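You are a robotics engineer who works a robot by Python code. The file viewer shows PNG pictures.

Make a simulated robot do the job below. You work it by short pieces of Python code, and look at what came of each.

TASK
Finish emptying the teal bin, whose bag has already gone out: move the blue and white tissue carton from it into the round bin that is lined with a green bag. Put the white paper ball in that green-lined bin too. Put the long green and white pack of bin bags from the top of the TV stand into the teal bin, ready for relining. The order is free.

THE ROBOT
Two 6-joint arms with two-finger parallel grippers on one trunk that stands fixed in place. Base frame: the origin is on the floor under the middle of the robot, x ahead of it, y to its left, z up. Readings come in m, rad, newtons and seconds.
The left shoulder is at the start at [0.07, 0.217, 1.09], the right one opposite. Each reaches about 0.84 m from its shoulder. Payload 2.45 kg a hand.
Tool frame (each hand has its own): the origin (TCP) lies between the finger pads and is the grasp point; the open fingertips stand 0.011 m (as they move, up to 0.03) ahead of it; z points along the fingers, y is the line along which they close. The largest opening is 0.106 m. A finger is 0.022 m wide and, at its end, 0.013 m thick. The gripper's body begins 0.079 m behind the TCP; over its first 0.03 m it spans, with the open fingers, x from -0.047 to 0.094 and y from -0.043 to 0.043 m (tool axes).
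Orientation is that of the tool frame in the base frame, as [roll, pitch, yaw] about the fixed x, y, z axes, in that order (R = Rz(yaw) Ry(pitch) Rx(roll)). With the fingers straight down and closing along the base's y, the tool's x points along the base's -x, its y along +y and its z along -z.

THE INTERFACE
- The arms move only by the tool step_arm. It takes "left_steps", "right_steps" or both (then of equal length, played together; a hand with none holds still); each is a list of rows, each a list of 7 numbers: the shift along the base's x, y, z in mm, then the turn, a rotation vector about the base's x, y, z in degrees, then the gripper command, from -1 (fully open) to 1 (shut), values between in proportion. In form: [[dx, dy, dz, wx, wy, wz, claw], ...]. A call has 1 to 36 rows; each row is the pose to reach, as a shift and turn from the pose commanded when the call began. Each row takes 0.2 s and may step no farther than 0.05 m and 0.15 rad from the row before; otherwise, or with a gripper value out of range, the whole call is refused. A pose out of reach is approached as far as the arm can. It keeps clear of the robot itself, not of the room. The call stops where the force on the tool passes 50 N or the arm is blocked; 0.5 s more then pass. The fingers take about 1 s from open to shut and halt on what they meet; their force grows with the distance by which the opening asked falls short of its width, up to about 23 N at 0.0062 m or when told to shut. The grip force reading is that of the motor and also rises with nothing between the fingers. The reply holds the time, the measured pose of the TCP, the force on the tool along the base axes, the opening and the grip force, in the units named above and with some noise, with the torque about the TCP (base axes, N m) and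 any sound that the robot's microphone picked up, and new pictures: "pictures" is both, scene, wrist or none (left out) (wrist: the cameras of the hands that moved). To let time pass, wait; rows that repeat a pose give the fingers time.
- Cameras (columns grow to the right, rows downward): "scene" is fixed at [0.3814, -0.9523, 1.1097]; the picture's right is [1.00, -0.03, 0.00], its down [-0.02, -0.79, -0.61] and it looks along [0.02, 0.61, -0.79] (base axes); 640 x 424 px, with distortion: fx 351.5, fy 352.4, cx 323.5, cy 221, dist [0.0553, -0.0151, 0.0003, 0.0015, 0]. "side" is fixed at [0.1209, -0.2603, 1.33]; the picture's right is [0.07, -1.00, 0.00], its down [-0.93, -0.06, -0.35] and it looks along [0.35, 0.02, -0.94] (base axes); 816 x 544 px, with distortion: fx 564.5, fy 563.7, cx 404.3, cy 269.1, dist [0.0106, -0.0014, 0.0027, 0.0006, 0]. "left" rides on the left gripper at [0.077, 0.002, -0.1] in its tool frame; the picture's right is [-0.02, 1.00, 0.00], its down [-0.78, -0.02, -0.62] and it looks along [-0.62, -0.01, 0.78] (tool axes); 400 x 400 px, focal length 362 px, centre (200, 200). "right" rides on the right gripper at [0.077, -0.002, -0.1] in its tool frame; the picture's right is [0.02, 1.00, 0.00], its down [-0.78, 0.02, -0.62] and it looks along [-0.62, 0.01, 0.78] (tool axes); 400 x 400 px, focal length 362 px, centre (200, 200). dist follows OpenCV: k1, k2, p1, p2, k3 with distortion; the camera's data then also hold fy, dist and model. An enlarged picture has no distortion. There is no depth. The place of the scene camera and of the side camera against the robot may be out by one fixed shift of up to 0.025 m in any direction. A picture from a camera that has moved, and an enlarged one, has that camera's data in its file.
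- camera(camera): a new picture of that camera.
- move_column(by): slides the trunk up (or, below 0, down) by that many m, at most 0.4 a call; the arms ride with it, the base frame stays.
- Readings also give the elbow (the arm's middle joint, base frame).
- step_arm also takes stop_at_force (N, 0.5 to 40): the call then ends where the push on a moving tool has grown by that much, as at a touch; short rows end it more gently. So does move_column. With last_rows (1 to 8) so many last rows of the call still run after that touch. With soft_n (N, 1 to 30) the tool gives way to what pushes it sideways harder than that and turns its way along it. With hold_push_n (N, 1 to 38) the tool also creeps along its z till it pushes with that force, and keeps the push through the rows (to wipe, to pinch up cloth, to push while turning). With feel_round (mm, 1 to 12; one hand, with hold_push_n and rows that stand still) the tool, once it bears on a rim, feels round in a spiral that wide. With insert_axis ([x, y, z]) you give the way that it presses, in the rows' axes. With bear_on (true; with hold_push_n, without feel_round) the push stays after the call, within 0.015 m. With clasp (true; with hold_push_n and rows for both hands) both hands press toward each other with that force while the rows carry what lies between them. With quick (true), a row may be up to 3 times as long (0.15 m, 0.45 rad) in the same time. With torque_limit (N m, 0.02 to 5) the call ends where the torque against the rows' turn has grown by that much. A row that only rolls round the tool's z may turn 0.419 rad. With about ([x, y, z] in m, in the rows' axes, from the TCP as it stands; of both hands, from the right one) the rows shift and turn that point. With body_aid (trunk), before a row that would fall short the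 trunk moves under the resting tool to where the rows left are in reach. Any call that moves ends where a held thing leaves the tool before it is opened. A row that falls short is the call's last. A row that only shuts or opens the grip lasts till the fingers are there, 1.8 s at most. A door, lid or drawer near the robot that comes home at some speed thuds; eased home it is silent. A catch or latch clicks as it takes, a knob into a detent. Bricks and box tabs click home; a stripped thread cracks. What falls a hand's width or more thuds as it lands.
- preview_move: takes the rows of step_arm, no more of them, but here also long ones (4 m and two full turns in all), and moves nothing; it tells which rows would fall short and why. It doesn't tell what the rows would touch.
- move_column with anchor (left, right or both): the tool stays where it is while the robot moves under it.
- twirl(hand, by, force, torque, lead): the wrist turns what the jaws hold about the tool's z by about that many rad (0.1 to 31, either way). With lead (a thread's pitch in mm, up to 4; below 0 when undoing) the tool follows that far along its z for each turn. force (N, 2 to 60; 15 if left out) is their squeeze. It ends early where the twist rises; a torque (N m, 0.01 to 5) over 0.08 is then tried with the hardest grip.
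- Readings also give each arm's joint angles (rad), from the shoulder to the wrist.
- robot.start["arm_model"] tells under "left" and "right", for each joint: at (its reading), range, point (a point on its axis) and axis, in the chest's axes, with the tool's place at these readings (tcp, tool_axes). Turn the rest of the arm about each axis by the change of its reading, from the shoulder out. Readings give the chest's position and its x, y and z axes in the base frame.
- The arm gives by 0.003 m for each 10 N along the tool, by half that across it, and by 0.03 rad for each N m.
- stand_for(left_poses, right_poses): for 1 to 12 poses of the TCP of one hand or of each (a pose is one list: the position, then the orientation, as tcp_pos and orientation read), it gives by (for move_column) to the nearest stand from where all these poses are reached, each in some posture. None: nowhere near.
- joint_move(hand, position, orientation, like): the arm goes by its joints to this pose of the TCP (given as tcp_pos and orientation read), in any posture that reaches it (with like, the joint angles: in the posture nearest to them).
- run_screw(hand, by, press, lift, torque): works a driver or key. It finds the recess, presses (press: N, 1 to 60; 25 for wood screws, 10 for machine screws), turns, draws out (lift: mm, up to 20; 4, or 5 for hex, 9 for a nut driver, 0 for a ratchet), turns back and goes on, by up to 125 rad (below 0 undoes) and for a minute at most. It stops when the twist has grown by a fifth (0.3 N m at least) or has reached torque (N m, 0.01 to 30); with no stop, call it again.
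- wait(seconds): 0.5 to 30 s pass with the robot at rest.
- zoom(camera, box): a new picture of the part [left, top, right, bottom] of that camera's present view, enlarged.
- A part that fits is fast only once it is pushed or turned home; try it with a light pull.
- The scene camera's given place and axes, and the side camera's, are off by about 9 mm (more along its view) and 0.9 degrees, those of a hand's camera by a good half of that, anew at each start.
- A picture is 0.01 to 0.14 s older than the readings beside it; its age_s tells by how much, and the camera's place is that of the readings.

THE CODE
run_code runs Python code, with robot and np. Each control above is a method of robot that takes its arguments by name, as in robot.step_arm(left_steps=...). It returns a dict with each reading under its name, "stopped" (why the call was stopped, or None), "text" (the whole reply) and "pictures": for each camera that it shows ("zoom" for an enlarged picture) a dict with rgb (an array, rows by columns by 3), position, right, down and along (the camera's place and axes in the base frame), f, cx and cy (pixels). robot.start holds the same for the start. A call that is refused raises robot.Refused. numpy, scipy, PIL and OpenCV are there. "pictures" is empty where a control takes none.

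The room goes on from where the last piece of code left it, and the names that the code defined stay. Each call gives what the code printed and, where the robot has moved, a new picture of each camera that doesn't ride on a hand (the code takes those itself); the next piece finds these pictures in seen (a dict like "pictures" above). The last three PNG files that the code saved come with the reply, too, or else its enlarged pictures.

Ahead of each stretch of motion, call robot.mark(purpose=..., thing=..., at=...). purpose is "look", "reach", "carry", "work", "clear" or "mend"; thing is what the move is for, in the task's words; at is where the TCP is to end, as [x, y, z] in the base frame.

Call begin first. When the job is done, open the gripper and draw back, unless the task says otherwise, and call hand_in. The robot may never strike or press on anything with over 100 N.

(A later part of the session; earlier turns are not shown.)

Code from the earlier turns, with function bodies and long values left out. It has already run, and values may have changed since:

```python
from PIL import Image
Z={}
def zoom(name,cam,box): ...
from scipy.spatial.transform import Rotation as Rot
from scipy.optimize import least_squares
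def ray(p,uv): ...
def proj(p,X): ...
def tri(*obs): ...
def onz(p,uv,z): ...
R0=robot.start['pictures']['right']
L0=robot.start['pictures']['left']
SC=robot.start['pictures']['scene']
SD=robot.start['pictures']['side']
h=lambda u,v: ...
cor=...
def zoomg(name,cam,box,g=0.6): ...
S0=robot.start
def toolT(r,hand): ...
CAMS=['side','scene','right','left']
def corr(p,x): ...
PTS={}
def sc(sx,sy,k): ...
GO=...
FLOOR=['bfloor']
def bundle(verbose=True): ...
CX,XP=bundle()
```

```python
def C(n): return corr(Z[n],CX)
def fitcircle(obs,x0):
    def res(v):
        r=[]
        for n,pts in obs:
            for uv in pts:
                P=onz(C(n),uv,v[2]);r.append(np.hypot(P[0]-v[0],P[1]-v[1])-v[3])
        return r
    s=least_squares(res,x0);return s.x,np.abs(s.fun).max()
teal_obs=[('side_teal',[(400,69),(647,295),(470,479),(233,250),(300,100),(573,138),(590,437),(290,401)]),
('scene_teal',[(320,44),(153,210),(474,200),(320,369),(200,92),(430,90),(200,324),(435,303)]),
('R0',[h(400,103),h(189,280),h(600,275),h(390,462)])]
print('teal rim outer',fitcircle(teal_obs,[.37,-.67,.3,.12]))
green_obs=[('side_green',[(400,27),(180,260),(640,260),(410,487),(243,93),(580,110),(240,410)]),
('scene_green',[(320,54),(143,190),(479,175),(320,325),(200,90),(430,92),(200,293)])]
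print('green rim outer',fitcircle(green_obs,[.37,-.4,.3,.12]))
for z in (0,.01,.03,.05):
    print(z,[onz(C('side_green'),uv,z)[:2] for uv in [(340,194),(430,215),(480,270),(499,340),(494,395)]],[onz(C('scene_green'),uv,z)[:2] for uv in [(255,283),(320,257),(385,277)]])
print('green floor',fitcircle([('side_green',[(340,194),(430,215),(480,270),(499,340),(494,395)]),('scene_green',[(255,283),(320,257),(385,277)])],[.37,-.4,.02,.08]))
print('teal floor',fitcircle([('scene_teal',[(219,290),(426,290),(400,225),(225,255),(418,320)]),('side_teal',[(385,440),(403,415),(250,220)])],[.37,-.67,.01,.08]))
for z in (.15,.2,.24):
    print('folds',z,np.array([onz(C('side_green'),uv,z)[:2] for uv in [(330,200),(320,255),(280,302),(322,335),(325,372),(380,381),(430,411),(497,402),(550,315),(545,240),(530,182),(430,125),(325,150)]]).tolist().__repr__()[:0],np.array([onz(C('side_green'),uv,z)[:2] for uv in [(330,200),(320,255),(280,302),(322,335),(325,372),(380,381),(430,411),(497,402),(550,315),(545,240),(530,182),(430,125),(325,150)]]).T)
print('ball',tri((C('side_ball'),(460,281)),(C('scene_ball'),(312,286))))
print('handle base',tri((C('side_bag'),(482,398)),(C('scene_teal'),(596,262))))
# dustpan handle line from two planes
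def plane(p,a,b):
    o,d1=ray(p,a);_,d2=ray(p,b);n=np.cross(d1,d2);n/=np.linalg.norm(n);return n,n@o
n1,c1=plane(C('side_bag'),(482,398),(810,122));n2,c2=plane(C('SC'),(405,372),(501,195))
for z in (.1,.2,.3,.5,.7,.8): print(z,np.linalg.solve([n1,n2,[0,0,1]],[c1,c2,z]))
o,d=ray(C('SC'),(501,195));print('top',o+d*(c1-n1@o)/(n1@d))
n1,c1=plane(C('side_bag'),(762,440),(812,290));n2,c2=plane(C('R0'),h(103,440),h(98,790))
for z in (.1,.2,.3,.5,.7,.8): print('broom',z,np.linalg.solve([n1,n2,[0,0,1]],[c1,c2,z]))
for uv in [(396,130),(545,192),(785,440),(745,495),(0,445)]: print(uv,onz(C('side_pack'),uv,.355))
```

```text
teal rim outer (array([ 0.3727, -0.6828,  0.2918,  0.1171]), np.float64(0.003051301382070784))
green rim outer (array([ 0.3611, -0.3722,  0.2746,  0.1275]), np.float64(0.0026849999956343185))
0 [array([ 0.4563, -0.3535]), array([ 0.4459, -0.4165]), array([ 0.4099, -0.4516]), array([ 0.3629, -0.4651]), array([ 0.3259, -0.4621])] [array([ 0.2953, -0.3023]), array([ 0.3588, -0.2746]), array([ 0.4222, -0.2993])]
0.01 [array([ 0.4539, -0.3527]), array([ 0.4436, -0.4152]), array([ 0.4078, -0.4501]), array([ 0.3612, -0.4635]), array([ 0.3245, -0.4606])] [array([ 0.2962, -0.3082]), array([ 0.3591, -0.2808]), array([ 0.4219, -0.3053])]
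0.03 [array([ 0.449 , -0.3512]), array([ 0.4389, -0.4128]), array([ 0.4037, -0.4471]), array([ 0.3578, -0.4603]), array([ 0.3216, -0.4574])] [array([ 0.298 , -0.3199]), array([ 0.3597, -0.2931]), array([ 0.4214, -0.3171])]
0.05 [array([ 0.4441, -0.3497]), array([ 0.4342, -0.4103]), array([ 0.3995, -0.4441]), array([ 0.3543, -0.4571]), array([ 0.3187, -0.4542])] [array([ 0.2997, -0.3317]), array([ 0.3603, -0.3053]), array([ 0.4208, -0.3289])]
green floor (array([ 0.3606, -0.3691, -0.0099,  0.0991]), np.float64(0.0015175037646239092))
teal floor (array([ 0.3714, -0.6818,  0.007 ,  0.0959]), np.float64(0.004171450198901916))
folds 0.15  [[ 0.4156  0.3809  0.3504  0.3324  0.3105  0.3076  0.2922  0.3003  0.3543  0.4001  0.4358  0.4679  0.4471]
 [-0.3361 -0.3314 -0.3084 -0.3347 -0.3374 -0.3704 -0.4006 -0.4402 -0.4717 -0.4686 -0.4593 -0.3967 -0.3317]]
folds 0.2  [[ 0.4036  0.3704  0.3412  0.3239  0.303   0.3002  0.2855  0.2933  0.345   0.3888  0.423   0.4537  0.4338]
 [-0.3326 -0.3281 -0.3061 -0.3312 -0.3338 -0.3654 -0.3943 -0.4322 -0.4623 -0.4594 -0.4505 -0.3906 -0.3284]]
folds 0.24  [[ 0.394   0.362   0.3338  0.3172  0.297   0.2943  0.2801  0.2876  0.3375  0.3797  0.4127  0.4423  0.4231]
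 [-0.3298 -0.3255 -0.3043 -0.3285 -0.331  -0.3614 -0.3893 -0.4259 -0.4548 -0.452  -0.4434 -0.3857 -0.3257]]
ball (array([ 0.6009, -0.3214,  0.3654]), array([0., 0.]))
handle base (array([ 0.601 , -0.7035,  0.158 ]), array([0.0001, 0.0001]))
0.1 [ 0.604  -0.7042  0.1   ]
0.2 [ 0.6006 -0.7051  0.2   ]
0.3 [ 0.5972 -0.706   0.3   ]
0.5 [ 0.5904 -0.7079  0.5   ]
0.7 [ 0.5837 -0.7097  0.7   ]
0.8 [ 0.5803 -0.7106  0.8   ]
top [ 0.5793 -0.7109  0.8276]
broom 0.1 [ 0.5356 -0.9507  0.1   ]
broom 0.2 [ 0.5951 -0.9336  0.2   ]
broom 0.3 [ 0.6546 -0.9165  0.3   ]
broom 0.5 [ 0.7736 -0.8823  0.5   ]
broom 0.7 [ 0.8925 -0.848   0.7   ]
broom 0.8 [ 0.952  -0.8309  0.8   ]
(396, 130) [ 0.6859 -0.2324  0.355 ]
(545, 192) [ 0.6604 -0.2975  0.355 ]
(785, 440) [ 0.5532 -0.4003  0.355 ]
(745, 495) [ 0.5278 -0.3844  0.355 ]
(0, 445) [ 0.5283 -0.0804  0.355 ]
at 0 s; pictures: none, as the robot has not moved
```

```python
t,R=toolT(S0,'right')
for a,b in [((557,88),(474,100)),((667,55),(460,65))]:
    X,e=tri((C('side_rg'),a),(C('scene_rg'),b));print('box',R.T@(X-t),e)
def ony(p,uv,y):
    o,d=ray(p,uv);return o+d*(y-o[1])/d[1]
for uv in [(79,137),(132,160),(165,133),(108,119)]: print('cam near',R.T@(ony(C('scene_rg'),uv,t[1]-.023)-t))
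for uv in [(95,92),(120,72)]: print('cam far',R.T@(ony(C('scene_rg'),uv,t[1]+.019)-t))
print('stand edge',[onz(C('side_chg'),uv,.345) for uv in [(150,323),(330,337),(700,360)]])
print('upper tier',[onz(C('side_chg'),uv,.44) for uv in [(130,251),(220,254)]])
print('low shelf',[onz(C('side_chg'),uv,z) for uv in [(300,524)] for z in (.04,.08)])
print('base',tri((C('SD'),(331,471)),(C('SC'),(246,190))),tri((C('SD'),(201,461)),(C('SC'),(251,136))))
AM=robot.start['arm_model']
def fk(q,hand='right',chest=np.array([0.0019,-0.002,1.0894])):
    m=AM[hand];T=np.eye(4);pts=[]
    for i in range(7):
        p=np.array(m['point'][i]);a=np.array(m['axis'][i])
        pts.append(T[:3,:3]@p+T[:3,3]+chest)
        if np.linalg.norm(a)<.5: continue
        Ri=Rot.from_rotvec(a/np.linalg.norm(a)*(q[i]-m['at'][i])).as_matrix()
        Ti=np.eye(4);Ti[:3,:3]=Ri;Ti[:3,3]=p-Ri@p;T=T@Ti
    return T[:3,:3]@np.array(m['tcp'])+T[:3,3]+chest,T[:3,:3]@np.array(m['tool_axes']).T,np.array(pts)
IDX=[0,1,3,4,5,6]
def ik(P,Rm,dz,q0,hand='right'):
    rg=np.array(AM[hand]['range'])[IDX];ch=np.array([0.0019,-0.002,1.0894+dz])
    def res(v):
        q=np.zeros(7);q[IDX]=v;p,Rr,_=fk(q,hand,ch)
        return np.concatenate([p-P,.2*Rot.from_matrix(Rr@Rm.T).as_rotvec()])
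    s=least_squares(res,np.clip(np.array(q0)[IDX],rg[:,0]+1e-3,rg[:,1]-1e-3),bounds=(rg[:,0],rg[:,1]),max_nfev=60)
    q=np.zeros(7);q[IDX]=s.x
    return q,np.linalg.norm(s.fun),np.minimum(s.x-rg[:,0],rg[:,1]-s.x).min(),fk(q,hand,ch)[2][3]
RD=np.diag([-1.,1,-1])
def Rz(d): return Rot.from_euler('z',d,degrees=True).as_matrix()
def Rx(d): return Rot.from_euler('x',d,degrees=True).as_matrix()
def Ry(d): return Rot.from_euler('y',d,degrees=True).as_matrix()
q0=np.array(S0['right_joint angles'])
keys={'carton':([.373,-.672,.205],Rz(43)@RD),'carton up':([.373,-.672,.52],Rz(43)@RD),'green up':([.365,-.38,.51],Rz(43)@RD),'green dn':([.365,-.38,.205],Rz(43)@RD),
'ball+90':([.601,-.321,.37],Rz(90)@RD),'ball-90':([.601,-.321,.37],Rz(-90)@RD),'pack-90 t45':([.601,-.235,.374],Rx(45)@Rz(-90)@RD),'pack+90 t-45':([.601,-.165,.374],Rx(-45)@Rz(90)@RD),'teal dn':([.372,-.70,.11],Rz(-90)@RD),'teal up':([.372,-.70,.43],Rz(-90)@RD)}
for k,(P,Rm) in keys.items():
    print(k)
    for dz in np.arange(0,-.57,-.05):
        q,e,mg,el=ik(np.array(P),Rm,dz,[.2,.6,0,1.2,.8,-1.3,0])
        if e<1e-3: print('   %.2f'%dz,q.round(2),'%.2f'%mg,el.round(2))
```

```text
box [-0.0458  0.0165 -0.093 ] [0.0009 0.0009]
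box [-0.0468  0.014  -0.1231] [0.0004 0.0004]
cam near [ 0.0873 -0.0229 -0.1357]
cam near [ 0.0749 -0.0229 -0.118 ]
cam near [ 0.0549 -0.0229 -0.137 ]
cam near [ 0.0715 -0.0229 -0.1477]
cam far [ 0.1084  0.0191 -0.1026]
cam far [ 0.0923  0.0191 -0.1168]
stand edge [array([0.5334, 0.2923, 0.345 ]), array([0.532 , 0.1901, 0.345 ]), array([ 0.5328, -0.0173,  0.345 ])]
upper tier [array([0.5333, 0.2586, 0.44  ]), array([0.5349, 0.2123, 0.44  ])]
low shelf [array([0.5133, 0.3211, 0.04  ]), array([0.5014, 0.303 , 0.08  ])]
base (array([ 0.146 , -0.1104,  0.2028]), array([0.0014, 0.0014])) (array([0.1476, 0.117 , 0.2514]), array([0.0007, 0.0007]))
carton
   -0.40 [ 0.35  0.91  0.    0.61  0.88 -1.29 -1.48] 0.58 [ 0.16 -0.45  0.53]
   -0.45 [ 0.2   1.03  0.    0.86  1.03 -1.39 -1.36] 0.62 [ 0.13 -0.47  0.5 ]
   -0.50 [ 0.09  1.16  0.    1.01  1.18 -1.44 -1.27] 0.57 [ 0.11 -0.49  0.48]
   -0.55 [-0.01  1.32  0.    1.1   1.35 -1.45 -1.21] 0.56 [ 0.1  -0.51  0.47]
carton up
   -0.10 [ 0.29  0.94  0.    0.7   0.92 -1.33 -1.44] 0.67 [ 0.15 -0.46  0.83]
   -0.15 [ 0.16  1.07  0.    0.91  1.07 -1.41 -1.33] 0.60 [ 0.12 -0.48  0.8 ]
   -0.20 [ 0.06  1.21  0.    1.04  1.23 -1.45 -1.25] 0.56 [ 0.11 -0.5   0.79]
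   -0.25 [-0.05  1.38  0.    1.12  1.42 -1.44 -1.19] 0.56 [ 0.1  -0.51  0.78]
   -0.45 [ 0.54  1.41  0.    1.13  1.19 -1.99 -1.23] 0.02 [ 0.12 -0.51  0.62]
   -0.55 [-0.15  2.05  0.    0.93  2.05 -1.73 -1.32] 0.28 [ 0.12 -0.48  0.67]
green up
   0.00 [-0.16  0.48  0.    1.49  0.49 -1.34 -0.79] 0.66 [ 0.06 -0.35  0.83]
   -0.05 [-0.21  0.58  0.    1.67  0.58 -1.45 -0.69] 0.56 [ 0.05 -0.38  0.79]
   -0.10 [-0.24  0.72  0.    1.82  0.7  -1.52 -0.59] 0.49 [ 0.05 -0.41  0.77]
   -0.15 [-0.27  0.9   0.    1.94  0.86 -1.54 -0.46] 0.46 [ 0.05 -0.45  0.75]
   -0.20 [-0.3   1.17  0.    2.04  1.08 -1.48 -0.32] 0.47 [ 0.06 -0.49  0.77]
   -0.50 [ 0.47  1.5   0.    2.09  1.76 -2.01 -0.17] 0.00 [ 0.11 -0.51  0.59]
   -0.55 [ 0.28  2.11  0.    2.    2.17 -1.62 -0.38] 0.39 [ 0.06 -0.47  0.69]
green dn
   -0.15 [ 0.28  0.27  0.    0.44  0.39 -0.77 -1.11] 0.40 [ 0.18 -0.3   0.67]
   -0.20 [ 0.03  0.33  0.    0.96  0.38 -1.04 -0.97] 0.73 [ 0.11 -0.31  0.61]
   -0.25 [-0.08  0.39  0.    1.25  0.42 -1.2  -0.88] 0.79 [ 0.08 -0.33  0.56]
   -0.30 [-0.15  0.47  0.    1.47  0.48 -1.33 -0.8 ] 0.68 [ 0.06 -0.35  0.52]
   -0.35 [-0.21  0.57  0.    1.66  0.57 -1.44 -0.7 ] 0.57 [ 0.05 -0.38  0.49]
   -0.40 [-0.24  0.71  0.    1.81  0.68 -1.51 -0.6 ] 0.49 [ 0.05 -0.41  0.46]
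   -0.45 [-0.27  0.88  0.    1.93  0.84 -1.54 -0.47] 0.46 [ 0.05 -0.45  0.45]
   -0.50 [-0.3   1.14  0.    2.04  1.06 -1.49 -0.33] 0.48 [ 0.06 -0.49  0.46]
ball+90
   -0.20 [ 0.85  0.17  0.    0.38  0.12 -1.24 -1.74] 0.34 [ 0.31 -0.27  0.72]
   -0.25 [ 0.72  0.19  0.    0.77  0.14 -1.5  -1.71] 0.51 [ 0.29 -0.27  0.64]
   -0.30 [ 0.7   0.21  0.    0.96  0.16 -1.66 -1.69] 0.34 [ 0.28 -0.28  0.59]
   -0.35 [ 0.71  0.22  0.    1.08  0.17 -1.81 -1.68] 0.20 [ 0.28 -0.28  0.54]
   -0.40 [ 0.76  0.23  0.    1.16  0.18 -1.93 -1.67] 0.08 [ 0.29 -0.29  0.5 ]
ball-90
   -0.20 [ 0.85  0.17  0.    0.38  0.12 -1.24  1.4 ] 0.34 [ 0.31 -0.27  0.72]
   -0.25 [ 0.72  0.19  0.    0.77  0.14 -1.5   1.43] 0.51 [ 0.29 -0.27  0.64]
   -0.30 [ 0.7   0.21  0.    0.96  0.16 -1.66  1.45] 0.34 [ 0.28 -0.28  0.59]
   -0.35 [ 0.71  0.22  0.    1.08  0.17 -1.8   1.47] 0.20 [ 0.28 -0.28  0.54]
   -0.40 [ 0.76  0.23  0.    1.16  0.18 -1.93  1.47] 0.08 [ 0.29 -0.29  0.5 ]
pack-90 t45
   -0.30 [ 0.85  0.29  0.    0.47  0.95 -1.6   1.23] 0.41 [ 0.3  -0.3   0.63]
   -0.35 [ 0.77  0.32  0.    0.77  1.   -1.73  1.41] 0.28 [ 0.29 -0.31  0.56]
   -0.40 [ 0.76  0.34  0.    0.93  1.04 -1.82  1.53] 0.19 [ 0.29 -0.32  0.51]
   -0.45 [ 0.79  0.36  0.    1.03  1.08 -1.9   1.64] 0.11 [ 0.29 -0.32  0.47]
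   -0.50 [ 0.85  0.37  0.    1.09  1.12 -1.97  1.74] 0.04 [ 0.3  -0.32  0.43]
pack+90 t-45
   -0.35 [ 0.84 -0.37  0.    0.63 -1.   -1.73 -1.32] 0.04 [ 0.3  -0.11  0.58]
   -0.40 [ 0.81 -0.39  0.    0.82 -1.05 -1.83 -1.46] 0.01 [ 0.29 -0.1   0.52]
teal dn
   -0.55 [ 0.4   0.99  0.    0.62  0.9  -1.39  0.81] 0.59 [ 0.16 -0.47  0.4 ]
teal up
   -0.20 [ 0.55  0.92  0.    0.4   0.78 -1.3   0.71] 0.37 [ 0.19 -0.45  0.75]
   -0.25 [ 0.34  1.04  0.    0.72  0.96 -1.43  0.85] 0.58 [ 0.15 -0.47  0.71]
   -0.30 [ 0.25  1.15  0.    0.87  1.09 -1.51  0.94] 0.50 [ 0.13 -0.49  0.68]
   -0.35 [ 0.2   1.27  0.    0.96  1.21 -1.57  0.99] 0.44 [ 0.12 -0.5   0.66]
   -0.40 [ 0.2   1.36  0.    1.01  1.29 -1.63  1.02] 0.38 [ 0.11 -0.51  0.64]
   -0.45 [ 0.3   1.4   0.    1.02  1.26 -1.74  1.02] 0.26 [ 0.11 -0.51  0.6 ]
   -0.50 [ 0.56  1.34  0.    1.    1.07 -1.92  0.98] 0.08 [ 0.13 -0.51  0.55]
at 0 s; pictures: none, as the robot has not moved
```

```python
for a,b in [((280,302),(282,150)),((322,250),(335,183)),((330,200),(395,180)),((322,335),(240,190)),((325,372),(219,243))]:
    print(tri((C('side_green'),a),(C('scene_green'),b)))
from scipy.interpolate import PchipInterpolator, CubicSpline
from scipy.spatial.transform import Slerp
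CMD={'p':np.array(S0['right_tcp_pos']),'R':toolT(S0,'right')[1],'c':-1.0}
def claw(gap): return 1-2*gap/0.106
def ease(s): return s*s*(3-2*s)
def rows_from(poses,p0=None,R0_=None):
    p0=CMD['p'] if p0 is None else p0;R0_=CMD['R'] if R0_ is None else R0_
    return [[*((p-p0)*1000).tolist(),*Rot.from_matrix(R@R0_.T).as_rotvec(degrees=True).tolist(),float(c)] for p,R,c in poses]
def slerp(Ra,Rb,s): return Rot.from_rotvec(Rot.from_matrix(Rb@Ra.T).as_rotvec()*s).as_matrix()@Ra
def curve(way,rad=0.05):
    way=[np.array(w,float) for w in way];pts=[way[0]]
    for i in range(1,len(way)-1):
        a,b,c=way[i-1:i+2];r=rad[i-1] if hasattr(rad,'__len__') else rad
        la=np.linalg.norm(b-a);lc=np.linalg.norm(c-b)
        u=b+(a-b)/la*min(r,la*(1 if i==1 else .5));v=b+(c-b)/lc*min(r,lc*(1 if i==len(way)-2 else .5))
        for t in np.linspace(0,1,15): pts.append((1-t)**2*u+2*t*(1-t)*b+t*t*v)
    pts.append(way[-1]);pts=np.array(pts)
    L=np.concatenate([[0],np.cumsum(np.linalg.norm(np.diff(pts,axis=0),axis=1))])
    return lambda s:np.array([np.interp(s*L[-1],L,pts[:,k]) for k in range(3)]),L[-1]
def path(way,R1,c1,n,rad=0.05,rs=(0,1),cs=(0,1),start=None):
    st=start or CMD
    f,L=curve([st['p']]+list(way),rad);out=[]
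    for i in range(1,n+1):
        s=ease(i/n)
        out.append((f(s),slerp(st['R'],R1,np.clip((s-rs[0])/(rs[1]-rs[0]),0,1)),st['c']+(c1-st['c'])*np.clip((s-cs[0])/(cs[1]-cs[0]),0,1)))
    return out
def check(poses,dz,q,start=None,show=3):
    st=start or CMD
    pp,Rp=st['p'],st['R'];ms=0;mr=0
    for i,(p,R,c) in enumerate(poses):
        ms=max(ms,np.linalg.norm(p-pp));mr=max(mr,Rot.from_matrix(R@Rp.T).magnitude());pp,Rp=p,R
        q,e,mg,el=ik(p,R,dz,q)
        if e>1e-3 or i%show==0 or i==len(poses)-1: print(i,p.round(3),q.round(2),'err %.4f marg %.2f'%(e,mg),el.round(2))
    print('max step',ms,mr);return q
RB=Rz(-90)@RD
P1=path([[.601,-.322,.645]],RB,claw(.076),18)
q=check(P1,0,q0)
print(robot.preview_move(right_steps=rows_from(P1))['text'])
```

```text
(array([ 0.3356, -0.3055,  0.2229]), array([0.0014, 0.0014]))
(array([ 0.3754, -0.3282,  0.203 ]), array([0.0027, 0.0027]))
(array([ 0.4161, -0.3295,  0.2013]), array([0.0129, 0.0129]))
(array([ 0.3103, -0.3342,  0.2137]), array([0.0118, 0.0118]))
(array([ 0.2932, -0.3436,  0.1519]), array([0.018, 0.018]))
0 [ 0.227 -0.675  0.562] [-0.47  1.14  0.    0.98  1.5  -0.96 -0.66] err 0.0000 marg 0.69 [ 0.04 -0.49  0.97]
3 [ 0.271 -0.633  0.572] [-0.45  1.15  0.    1.15  1.38 -1.   -0.26] err 0.0000 marg 0.70 [ 0.04 -0.49  0.97]
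6 [ 0.35  -0.558  0.59 ] [-0.22  1.    0.    1.33  1.07 -1.23  0.31] err 0.0000 marg 0.78 [ 0.06 -0.47  0.93]
9 [ 0.444 -0.471  0.61 ] [ 0.13  0.69  0.    1.34  0.68 -1.52  0.77] err 0.0000 marg 0.49 [ 0.13 -0.41  0.87]
12 [ 0.53  -0.389  0.629] [ 0.43  0.39  0.    1.18  0.36 -1.64  1.13] err 0.0000 marg 0.37 [ 0.21 -0.33  0.85]
15 [ 0.588 -0.334  0.642] [ 0.65  0.23  0.    0.94  0.19 -1.6   1.38] err 0.0000 marg 0.40 [ 0.27 -0.29  0.88]
17 [ 0.601 -0.322  0.645] [ 0.7   0.2   0.    0.87  0.15 -1.58  1.44] err 0.0000 marg 0.42 [ 0.28 -0.28  0.89]
max step 0.04363241454770911 0.13041023762855042
every row is in reach
at 0 s; pictures: scene, side
```

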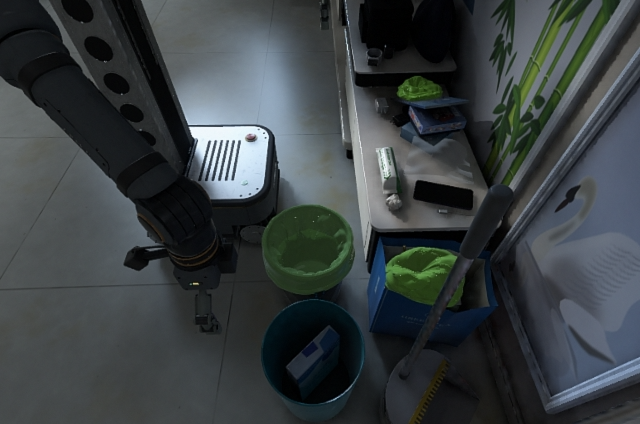

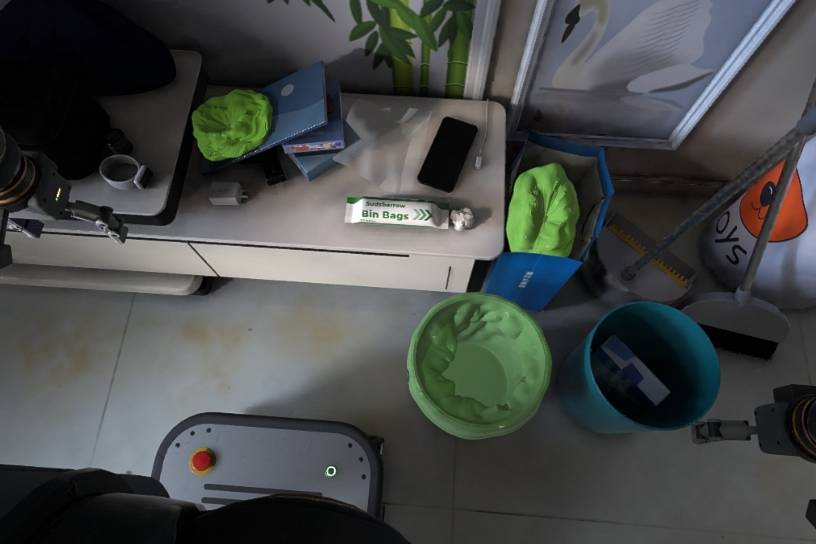

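```python
LOG=[]
def brief(r):
    print('t',r['clock'],'stopped',r['stopped'],'tcp',r['right_tcp_pos'],'ori',r['right_orientation'],'F',r['right_contact_force'],'M',r['right_moment'],'gap',r['right_finger_gap'],'grip',r['right_grip_force'])
    print('  q',r['right_joint angles'],'elbow',r['right_elbow'],'chest',r['chest position'],'left',r['left_tcp_pos'],r['left_elbow'])
def go(poses,**kw):
    r=robot.step_arm(right_steps=rows_from(poses),**kw);LOG.append(r)
    if r['stopped'] is None:
        CMD['p'],CMD['R'],CMD['c']=poses[-1][0].copy(),poses[-1][1].copy(),poses[-1][2]
    else:
        CMD['p'],CMD['R']=toolT(r,'right')
    print(r['text']);return r
def col(by,**kw):
    r=robot.move_column(by=by,**kw);LOG.append(r)
    if r['stopped'] is None: CMD['p']=CMD['p']+[0,0,by]
    else: CMD['p']=toolT(r,'right')[0]
    print(r['text']);return r
def handpic(name,g=.8):
    r=robot.camera(camera='right');p=dict(r['pictures']['right'],cam='right');Z[name]=p
    Image.fromarray((255*(p['rgb']/255.)**g).astype(np.uint8)).resize((800,800),Image.LANCZOS).save(name+'.png');return p
robot.mark(purpose='reach',thing='white paper ball',at=[.601,-.322,.384])
P1=path([[.601,-.322,.685]],RB,claw(.076),18)
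r=go(P1)
handpic('h1');
```

```text
clock: 4.9
left_tcp_pos: [0.4227, 0.217, 0.6214]
left_orientation: [3.14, -0.002, 3.141]
left_contact_force: [0.5, -0.1, 0.0]
left_moment: [0.01, 0.02, 0.03]
left_finger_gap: 0.1057
left_grip_force: 0.1
left_joint angles: [0.002, 0.0, 0.0, 1.806, 0.0, -1.806, 0.0]
left_elbow: [0.0984, 0.2184, 0.7926]
right_tcp_pos: [0.5996, -0.3227, 0.6856]
right_orientation: [3.141, 0.0, 1.574]
right_contact_force: [-0.5, 0.3, -0.1]
right_moment: [0.05, -0.01, 0.01]
right_finger_gap: 0.0768
right_grip_force: 0.0
right_joint angles: [0.686, 0.218, 0.0, 1.031, 0.169, -1.724, 1.457]
right_elbow: [0.2781, -0.2823, 0.8821]
right joints allow a turn about the tool's z of: [1.396, -4.363]
trunk travel left (down, up): [-0.562, 0.378]
chest position: [0.0036, -0.0011, 1.0893]
chest axes: [[1.0, 0.0, -0.0029], [0.0, 1.0, 0.0004], [0.0029, -0.0004, 1.0]]
at 5 s; pictures: scene, side, h1.png
```

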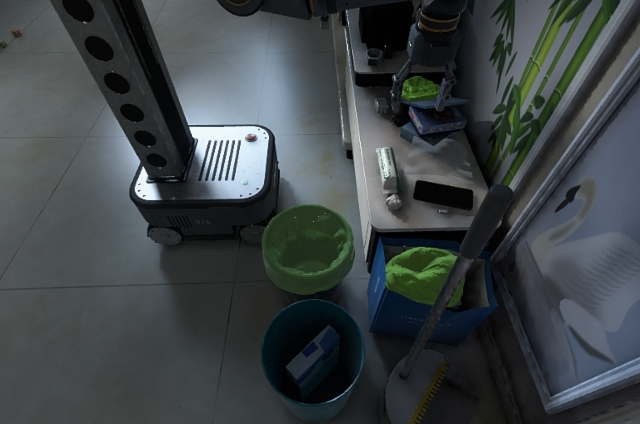

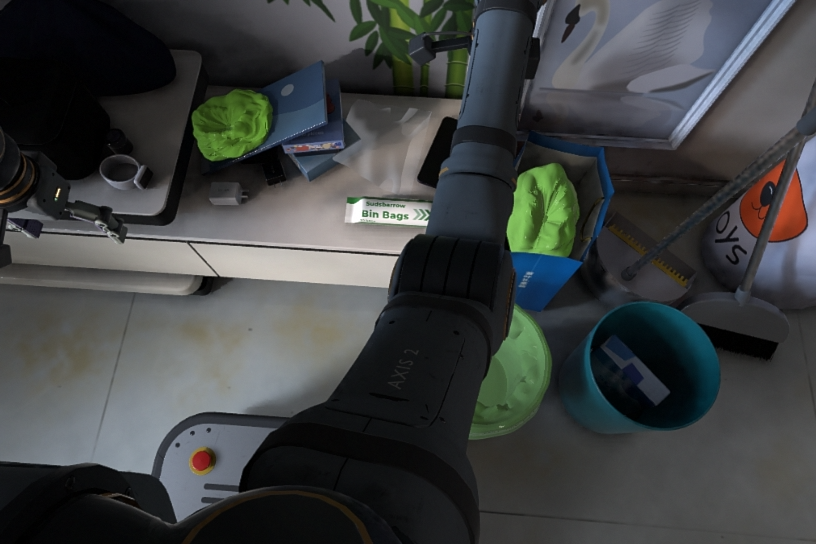

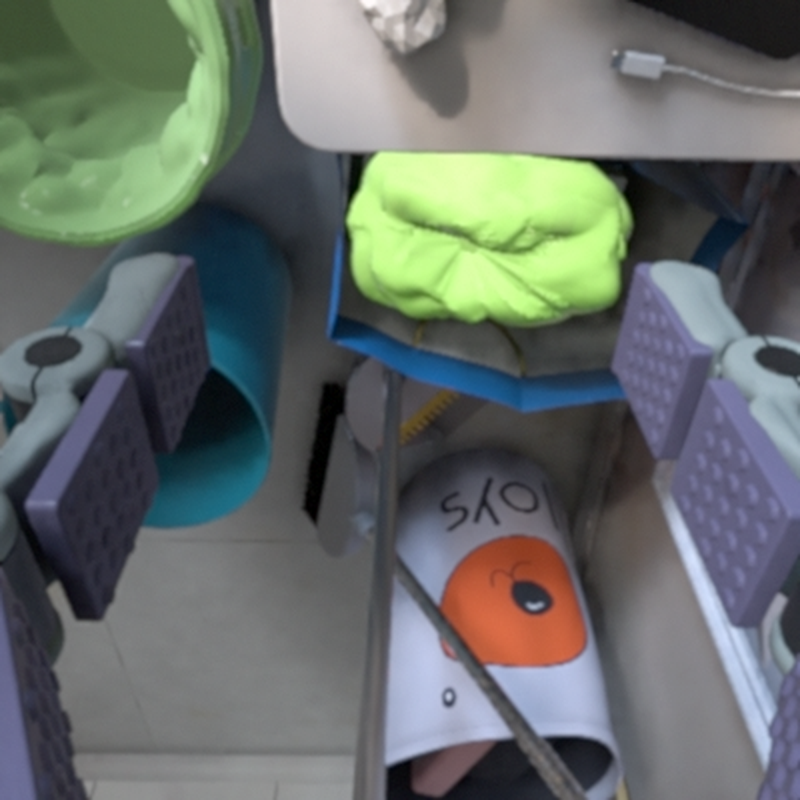

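```python
for k in ['usb','b1','b4']: print(k,proj(C('h1'),XP[k])*2+.5)
print('ball',proj(C('h1'),np.array([.601,-.3214,.3654]))*2+.5)
PTS['usb'].append(('h1',h(613,60)));PTS['b1'].append(('h1',h(329,341)));PTS['b4'].append(('h1',h(522,411)))
CX,XP=bundle()
t,R=toolT(LOG[-1],'right')
def ontool(p,uv,t,R,axis,val):
    o,d=ray(p,uv);o=R.T@(o-t);d=R.T@d;return o+d*(val-o[axis])/d[axis]
for p in (Z['h1'],C('h1')):
    print([ontool(p,h(*uv),t,R,1,s*.0384) for uv,s in [((193,258),-1),((211,368),-1),((637,265),1),((612,370),1)]])
print('ball',tri((C('side_ball'),(460,281)),(C('scene_ball'),(312,286))))
```

```text
usb [[614.5916  60.916 ]]
b1 [[333.6536 337.1413]]
b4 [[524.9184 410.413 ]]
ball [[407.178    4.1226]]
cost 17.133420949440666 176 max 3.378981920764338
[ 0.0127  0.0038 -0.0117]
[[-0.0013 -0.0025  0.0063  0.0017 -0.009  -0.0019]
 [-0.0015  0.001  -0.0014  0.0085 -0.005   0.0013]
 [-0.0018 -0.0022  0.0135  0.0061 -0.0056  0.0006]
 [-0.0004  0.0014  0.0023 -0.0034 -0.0001 -0.0008]]
g [ 0.0171  0.0388 -0.0914  0.017   0.0387 -0.1235]
c+x [ 0.4373 -0.636   0.2317] [0.0014 0.0011 0.0028]
c+y [ 0.4115 -0.6082  0.2309] [0.0014 0.0011 0.0028]
c-x [ 0.3057 -0.7056  0.2266] [0.0014 0.0011 0.003 ]
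c-y [ 0.3342 -0.7347  0.2289] [0.0013 0.0011 0.0029]
p0 [ 0.6268 -0.1042  0.3735] [0.0017 0.0016 0.0033]
p1 [ 0.5742 -0.105   0.3724] [0.0016 0.0016 0.0032]
p2 [ 0.5735 -0.2954  0.3738] [0.0014 0.0012 0.0028]
p3 [ 0.6256 -0.2953  0.3752] [0.0015 0.0013 0.0029]
usb [ 0.7132 -0.3475  0.3546] [0.0012 0.0011 0.0029]
arrow [ 0.5865 -0.2656  0.3963] [0.0014 0.0013 0.0028]
b1 [ 0.5494 -0.555   0.3175] [0.0011 0.001  0.0025]
b2 [ 0.5562 -0.4017  0.3196] [0.0017 0.0024 0.0036]
b3 [ 0.8049 -0.6055  0.3183] [0.0017 0.0012 0.003 ]
b4 [ 0.7029 -0.6207  0.3181] [0.0012 0.001  0.0027]
b5 [ 0.837  -0.4569  0.3175] [0.0018 0.0013 0.0031]
bfloor [ 0.543  -0.5439  0.0006] [0.0021 0.0016 0.0019]
seamtop [0.5479 0.212  0.2927] [0.0029 0.0026 0.0065]
seambot [0.545  0.2115 0.098 ] [0.0035 0.0034 0.0101]
5v [0.6228 0.1291 0.3773] [0.0019 0.0018 0.0033]
dot [0.7978 0.0163 0.4564] [0.0021 0.0016 0.003 ]
bookc [ 0.8387 -0.0482  0.4911] [0.0023 0.0017 0.0032]
watch [0.593  0.2305 0.463 ] [0.0022 0.0028 0.0039]
[array([ 0.0099, -0.0384,  0.0245]), array([-0.0158, -0.0384,  0.0236]), array([ 0.0236,  0.0384, -0.0015]), array([ 0.0037,  0.0384, -0.0019])]
[array([ 0.0082, -0.0384,  0.0288]), array([-0.0157, -0.0384,  0.0278]), array([0.0141, 0.0384, 0.0172]), array([-0.0071,  0.0384,  0.0171])]
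ball (array([ 0.5999, -0.3212,  0.3653]), array([0.0001, 0.0001]))
at 5 s; pictures: none, as the robot has not moved
```

```python
RH1=LOG[-1]
r=col(-0.25)
handpic('h2');RH2=r
zoomg('scene_b2','scene',[340,120,470,220],.8);Z['scene_b2']['cam']='scene'
```

```text
clock: 8.4
left_tcp_pos: [0.4214, 0.2167, 0.3712]
left_orientation: [3.14, 0.0, 3.141]
left_contact_force: [0.4, -0.1, 0.2]
left_moment: [0.0, 0.04, 0.0]
left_finger_gap: 0.1057
left_grip_force: 0.1
left_joint angles: [0.005, -0.002, 0.0, 1.805, -0.003, -1.808, -0.002]
left_elbow: [0.1023, 0.2151, 0.5431]
right_tcp_pos: [0.5989, -0.322, 0.4366]
right_orientation: [3.141, 0.0, 1.574]
right_contact_force: [0.2, 0.2, -0.3]
right_moment: [0.02, 0.0, -0.02]
right_finger_gap: 0.0768
right_grip_force: 0.0
right_joint angles: [0.686, 0.216, 0.0, 1.037, 0.169, -1.73, 1.457]
right_elbow: [0.2768, -0.2793, 0.6354]
trunk travel left (down, up): [-0.312, 0.628]
chest position: [0.0023, 0.0009, 0.8388]
chest axes: [[1.0, 0.0, -0.0031], [0.0, 1.0, 0.0004], [0.0031, -0.0004, 1.0]]
scene_b2 (422, 640, 3) 1495.0 -23.1 426.5
at 8 s; pictures: scene, side, h2.png, scene_b2.png
```

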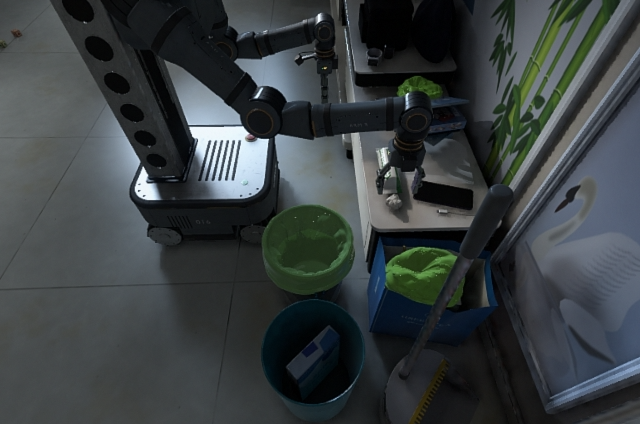

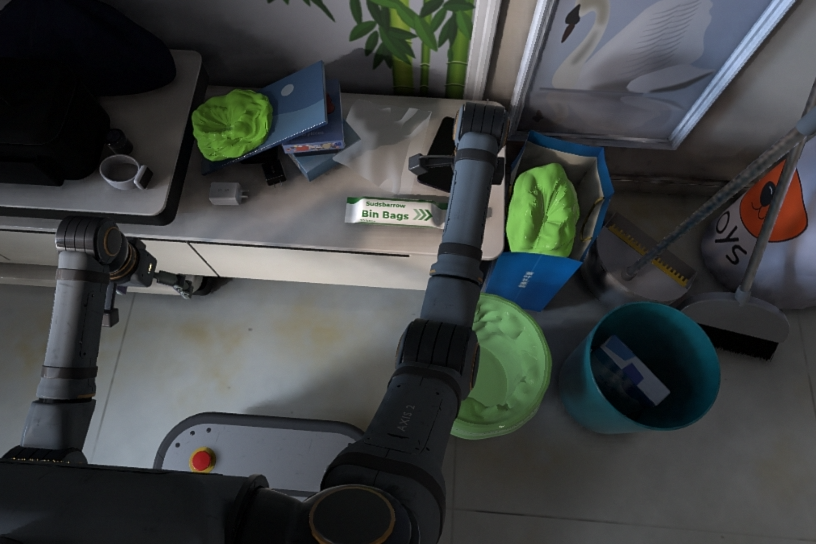

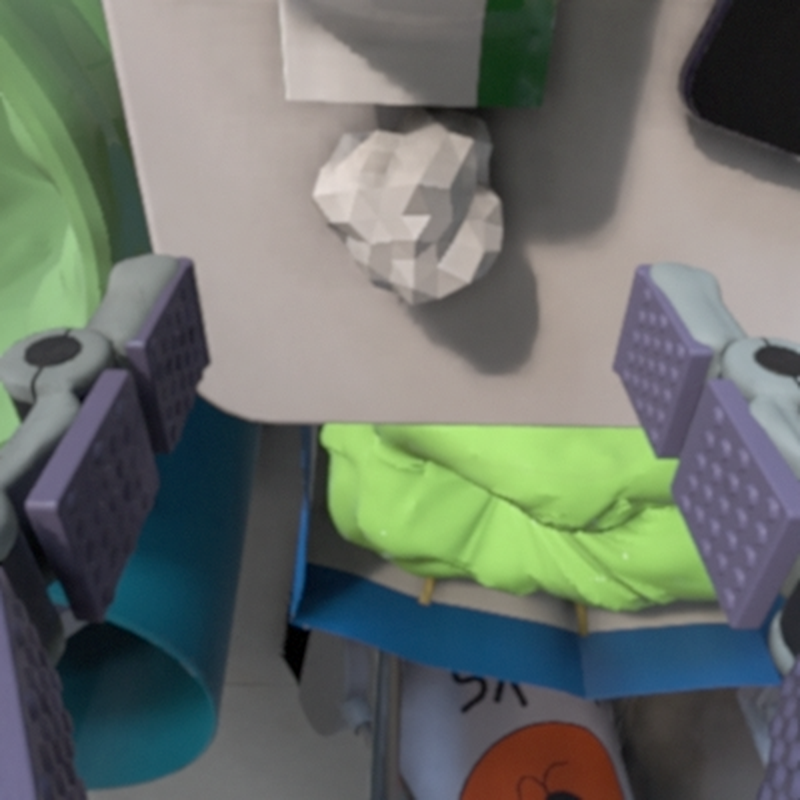

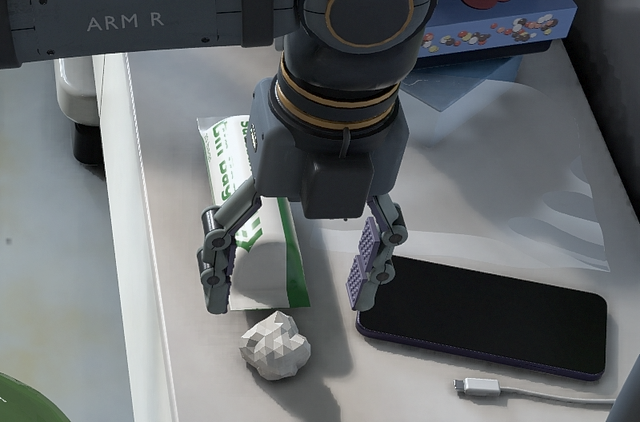

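```python
PTS['p2'].append(('h2',h(286,99)));PTS['p3'].append(('h2',h(543,106)));PTS['b1'].append(('h2',h(291,625)));PTS['b4'].append(('h2',h(585,698)))
CX,XP=bundle()
t,R=toolT(RH2,'right')
print([ontool(C('h2'),h(*uv),t,R,1,s*.0384) for uv,s in [((193,258),-1),((211,368),-1),((637,265),1),((612,370),1)]])
print('tips in scene',proj(C('scene_b2'),np.array([t+R@np.array([sx*.011,sy*.0384,.023]) for sx in(-1,1) for sy in (-1,1)])))
print([ontool(C('scene_b2'),uv,t,R,1,.0384) for uv in [(346,286),(352,309)]])
print([ontool(C('scene_b2'),uv,t,R,0,s*.011) for uv,s in [((346,286),1),((352,309),-1)]])
print('ball',tri((C('side_ball'),(460,281)),(C('scene_ball'),(312,286)),(C('h2'),h(408,207))))
print('ball outline',np.array([onz(C('h2'),h(*uv),.367) for uv in [(313,195),(502,225),(415,303),(440,110),(490,140)]]))
print('ball outline side',np.array([onz(C('side_ball'),uv,.367) for uv in [(440,366),(490,196),(551,286),(369,275)]]))
# stand top: front edge seen from side & hand; end edge from scene & hand
n1,c1=plane(C('side_pack'),(100,447),(680,490));n2,c2=plane(C('h2'),h(103,0),h(155,250));n3,c3=plane(C('scene_pack'),(155,60),(200,380))
print(np.linalg.solve([n1,n2,[0,1,0]],[c1,c2,-.3]),np.linalg.solve([n1,n3,[0,1,0]],[c1,c3,-.3]))
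n1,c1=plane(C('scene_bag'),(180,51),(430,45));n2,c2=plane(C('h2'),h(280,423),h(620,426));n3,c3=plane(C('side_pack'),(793,30),(787,400))
print(np.linalg.solve([n1,n2,[1,0,0]],[c1,c2,.6]),np.linalg.solve([n3,n2,[1,0,0]],[c3,c2,.6]))
```

```text
cost 18.20347017137325 184 max 3.5655104631907295
[ 0.0124  0.0037 -0.012 ]
[[-0.0011 -0.0027  0.0063  0.0019 -0.0094 -0.002 ]
 [-0.0017  0.0009 -0.001   0.0084 -0.0042  0.0015]
 [-0.0023 -0.0012  0.0143  0.0081 -0.0044  0.0008]
 [-0.0002  0.0014  0.0026 -0.0033  0.0003 -0.0008]]
g [ 0.0171  0.0388 -0.0912  0.017   0.0387 -0.1233]
c+x [ 0.4374 -0.636   0.2314] [0.0014 0.001  0.0028]
c+y [ 0.4116 -0.6081  0.2306] [0.0014 0.0011 0.0028]
c-x [ 0.3059 -0.7055  0.2264] [0.0013 0.001  0.0029]
c-y [ 0.3344 -0.7346  0.2288] [0.0013 0.001  0.0029]
p0 [ 0.6271 -0.1041  0.3728] [0.0017 0.0016 0.0032]
p1 [ 0.5745 -0.1048  0.3718] [0.0016 0.0015 0.0031]
p2 [ 0.5738 -0.2949  0.3727] [0.0009 0.0008 0.0022]
p3 [ 0.6264 -0.2949  0.3741] [0.001  0.0009 0.0023]
usb [ 0.7133 -0.3477  0.3545] [0.0012 0.001  0.0028]
arrow [ 0.5867 -0.2656  0.3957] [0.0013 0.0013 0.0027]
b1 [ 0.5491 -0.5551  0.3177] [0.0009 0.0009 0.0022]
b2 [ 0.5563 -0.4019  0.3194] [0.0017 0.0024 0.0035]
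b3 [ 0.8052 -0.6055  0.3175] [0.0016 0.0011 0.0029]
b4 [ 0.7034 -0.6205  0.3168] [0.0009 0.001  0.0024]
b5 [ 0.8374 -0.4568  0.3167] [0.0018 0.0013 0.003 ]
bfloor [ 0.5432 -0.5439  0.0004] [0.0021 0.0016 0.0019]
seamtop [0.5482 0.2124 0.2921] [0.0029 0.0026 0.0065]
seambot [0.5452 0.2119 0.0974] [0.0035 0.0034 0.01  ]
5v [0.6233 0.1295 0.3766] [0.0018 0.0017 0.0032]
dot [0.7983 0.0166 0.4559] [0.002  0.0016 0.003 ]
bookc [ 0.8392 -0.0479  0.4905] [0.0022 0.0017 0.0032]
watch [0.5935 0.2311 0.4621] [0.0021 0.0027 0.0038]
[array([ 0.0097, -0.0384,  0.0271]), array([-0.0138, -0.0384,  0.0261]), array([0.0142, 0.0384, 0.0183]), array([-0.0073,  0.0384,  0.0182])]
tips in scene [[226.1639 311.3711]
 [350.2455 307.9997]
 [221.4354 285.2678]
 [343.7335 281.9791]]
[array([0.0055, 0.0384, 0.0208]), array([-0.0141,  0.0384,  0.0204])]
[array([0.011 , 0.0405, 0.0267]), array([-0.011 ,  0.0397,  0.0239])]
ball (array([ 0.5999, -0.3211,  0.3648]), array([0.0002, 0.0002, 0.0004]))
ball outline [[ 0.5775 -0.3176  0.367 ]
 [ 0.6219 -0.3241  0.367 ]
 [ 0.6019 -0.3457  0.367 ]
 [ 0.6058 -0.2981  0.367 ]
 [ 0.6172 -0.3042  0.367 ]]
ball outline side [[ 0.5748 -0.3168  0.367 ]
 [ 0.624  -0.3278  0.367 ]
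 [ 0.5993 -0.3443  0.367 ]
 [ 0.5992 -0.2976  0.367 ]]
[ 0.5311 -0.3     0.347 ] [ 0.5305 -0.3     0.3483]
[ 0.6    -0.4052  0.344 ] [ 0.6    -0.4016  0.3482]
at 8 s; pictures: none, as the robot has not moved
```

```python
CMD['p']=toolT(RH2,'right')[0]
PB=np.array([.600,-.3212,.3835])
P=path([PB],RB,claw(.068),4)
P+=[(PB,RB,claw(.03)),(PB,RB,claw(.03))]
r=go(P)
handpic('h3');
zoomg('scene_b3','scene',[340,130,470,220],.8);
```

```text
clock: 10.6
left_tcp_pos: [0.4217, 0.2165, 0.3712]
left_orientation: [3.14, -0.002, 3.141]
left_contact_force: [-0.1, 0.1, 0.0]
left_mean force: [0.13, 0.51, 0.09]
left_moment: [0.02, 0.0, -0.01]
left_finger_gap: 0.1057
left_grip_force: 0.1
left_joint angles: [0.005, -0.002, 0.0, 1.801, -0.003, -1.805, -0.002]
left_elbow: [0.1023, 0.2151, 0.5431]
right_tcp_pos: [0.6011, -0.32, 0.3856]
right_orientation: [-3.138, -0.003, 1.572]
right_contact_force: [-1.4, -0.4, 1.9]
right_mean force: [-0.85, -0.09, 1.85]
right_moment: [0.02, 0.01, 0.03]
right_finger_gap: 0.0355
right_grip_force: 10.3
right_joint angles: [0.705, 0.195, 0.0, 0.843, 0.15, -1.562, 1.438]
right_elbow: [0.2823, -0.2755, 0.6397]
right joints allow a turn about the tool's z of: [1.571, -4.363]
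trunk travel left (down, up): [-0.312, 0.628]
chest position: [0.0019, 0.001, 0.8391]
chest axes: [[1.0, 0.0, -0.0026], [0.0, 1.0, 0.0002], [0.0026, -0.0002, 1.0]]
scene_b3 (422, 640, 3) 1659.1 -61.0 426.9
at 11 s; pictures: scene, side, h3.png, scene_b3.png
```

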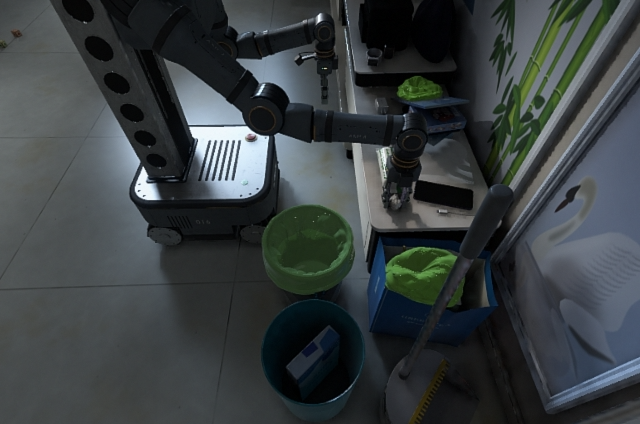

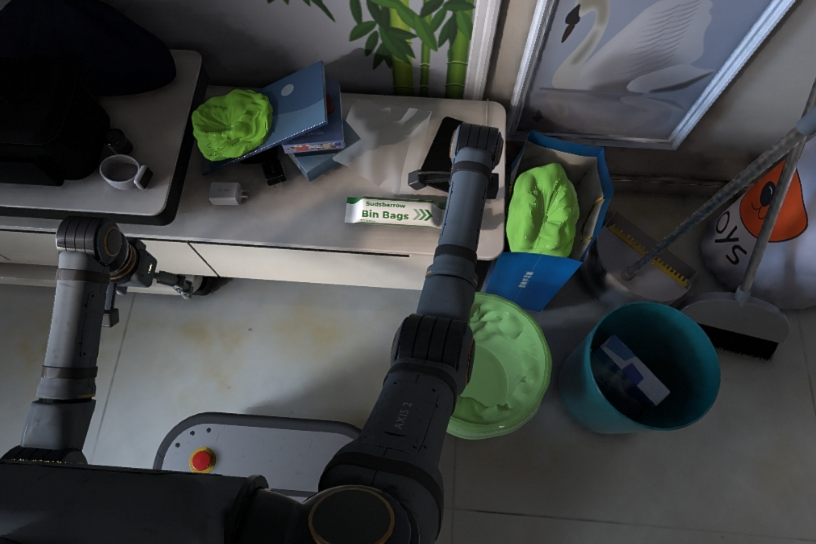

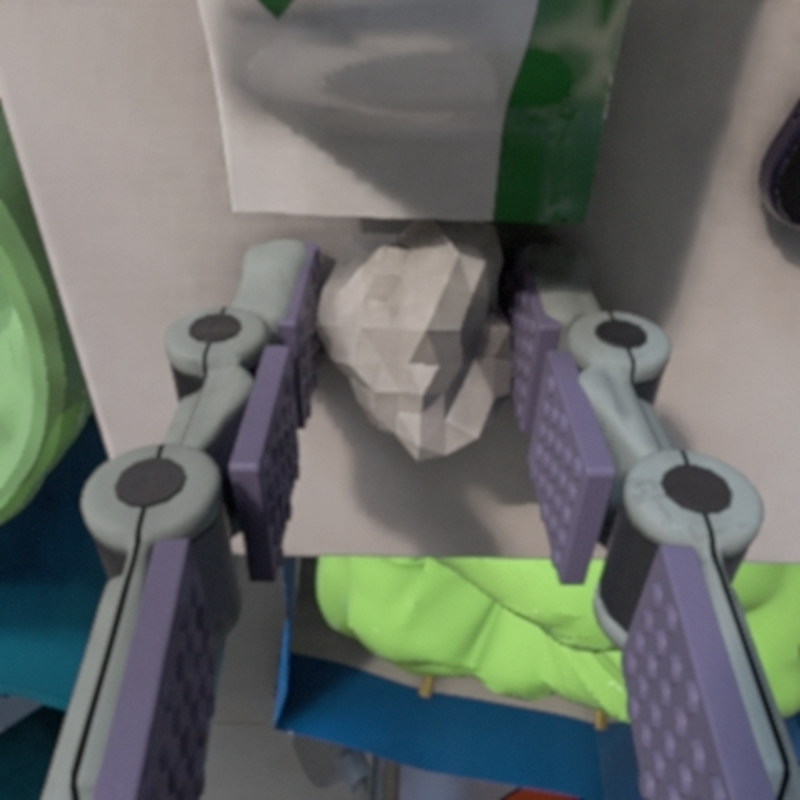

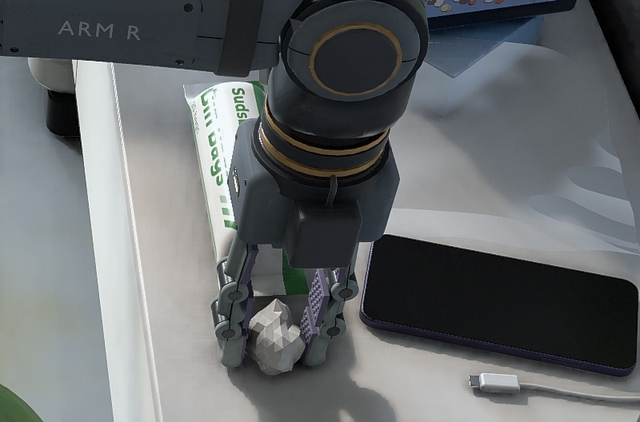

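```python
RG=Rz(-130)@RD@Ry(-8)
print('tool z',RG[:,2],'tool x',RG[:,0])
PG=np.array([.357,-.428,.19])
P=path([[.597,-.331,.44],[.360,-.420,.42],PG],RG,CMD['c'],20,rad=[.035,.11],rs=(.08,.7))
q=check(P,-.25,np.array(r['right_joint angles']))
pv=robot.preview_move(right_steps=rows_from(P))['text'];print(pv)
assert RG[0,2]<0 and RG[1,2]<0 and 'every row is in reach' in pv
robot.mark(purpose='carry',thing='white paper ball',at=[.357,-.428,.115])
r=go(P)
handpic('h4');
zoomg('scene_g2','scene',[225,170,405,305],.8);
zoomg('side_g2','side',[365,285,595,445],.9);
```

```text
tool z [-0.0895 -0.1066 -0.9903] tool x [ 0.6365  0.7586 -0.1392]
0 [ 0.6   -0.322  0.387] [ 0.7   0.2   0.    0.85  0.15 -1.56  1.44] err 0.0000 marg 0.45 [ 0.28 -0.28  0.64]
3 [ 0.589 -0.333  0.431] [ 0.65  0.24  0.    1.05  0.19 -1.72  1.48] err 0.0000 marg 0.29 [ 0.27 -0.29  0.63]
6 [ 0.509 -0.364  0.433] [ 0.36  0.39  0.    1.46  0.33 -1.85  1.74] err 0.0000 marg 0.16 [ 0.2  -0.33  0.59]
9 [ 0.411 -0.401  0.415] [-0.    0.67  0.    1.75  0.61 -1.77  2.14] err 0.0000 marg 0.23 [ 0.1  -0.4   0.61]
12 [ 0.36  -0.423  0.328] [-0.17  0.64  0.    1.64  0.54 -1.56  2.32] err 0.0000 marg 0.45 [ 0.06 -0.4   0.6 ]
15 [ 0.358 -0.426  0.241] [-0.08  0.48  0.    1.32  0.38 -1.35  2.18] err 0.0000 marg 0.65 [ 0.08 -0.35  0.57]
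18 [ 0.357 -0.428  0.194] [ 0.01  0.41  0.    1.08  0.32 -1.21  2.11] err 0.0000 marg 0.80 [ 0.1  -0.33  0.57]
19 [ 0.357 -0.428  0.19 ] [ 0.02  0.4   0.    1.06  0.32 -1.2   2.11] err 0.0000 marg 0.80 [ 0.11 -0.33  0.57]
max step 0.036653876295411704 0.08576915991144793
every row is in reach
clock: 15.7
left_tcp_pos: [0.4217, 0.2167, 0.371]
left_orientation: [3.14, -0.002, 3.141]
left_contact_force: [-0.1, -0.2, 0.4]
left_moment: [-0.02, 0.02, -0.01]
left_finger_gap: 0.1057
left_grip_force: 0.1
left_joint angles: [0.005, 0.0, 0.0, 1.798, -0.002, -1.805, 0.0]
left_elbow: [0.1023, 0.2151, 0.5431]
right_tcp_pos: [0.357, -0.429, 0.191]
right_orientation: [3.141, 0.142, 0.871]
right_contact_force: [-0.5, 0.0, 0.3]
right_moment: [0.01, -0.02, 0.02]
right_finger_gap: 0.0338
right_grip_force: 10.8
right_joint angles: [0.016, 0.407, 0.0, 1.077, 0.316, -1.204, 2.114]
right_elbow: [0.1061, -0.3314, 0.57]
right joints allow a turn about the tool's z of: [0.873, -5.061]
trunk travel left (down, up): [-0.312, 0.628]
chest position: [0.0017, -0.0006, 0.8396]
chest axes: [[1.0, 0.0, -0.002], [0.0, 1.0, 0.0007], [0.002, -0.0007, 1.0]]
scene_g2 (422, 640, 3) 1104.7 346.8 159.7
side_g2 (542, 816, 3) 1913.5 152.0 -53.4
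at 16 s; pictures: scene, side, h4.png, scene_g2.png, side_g2.png
```

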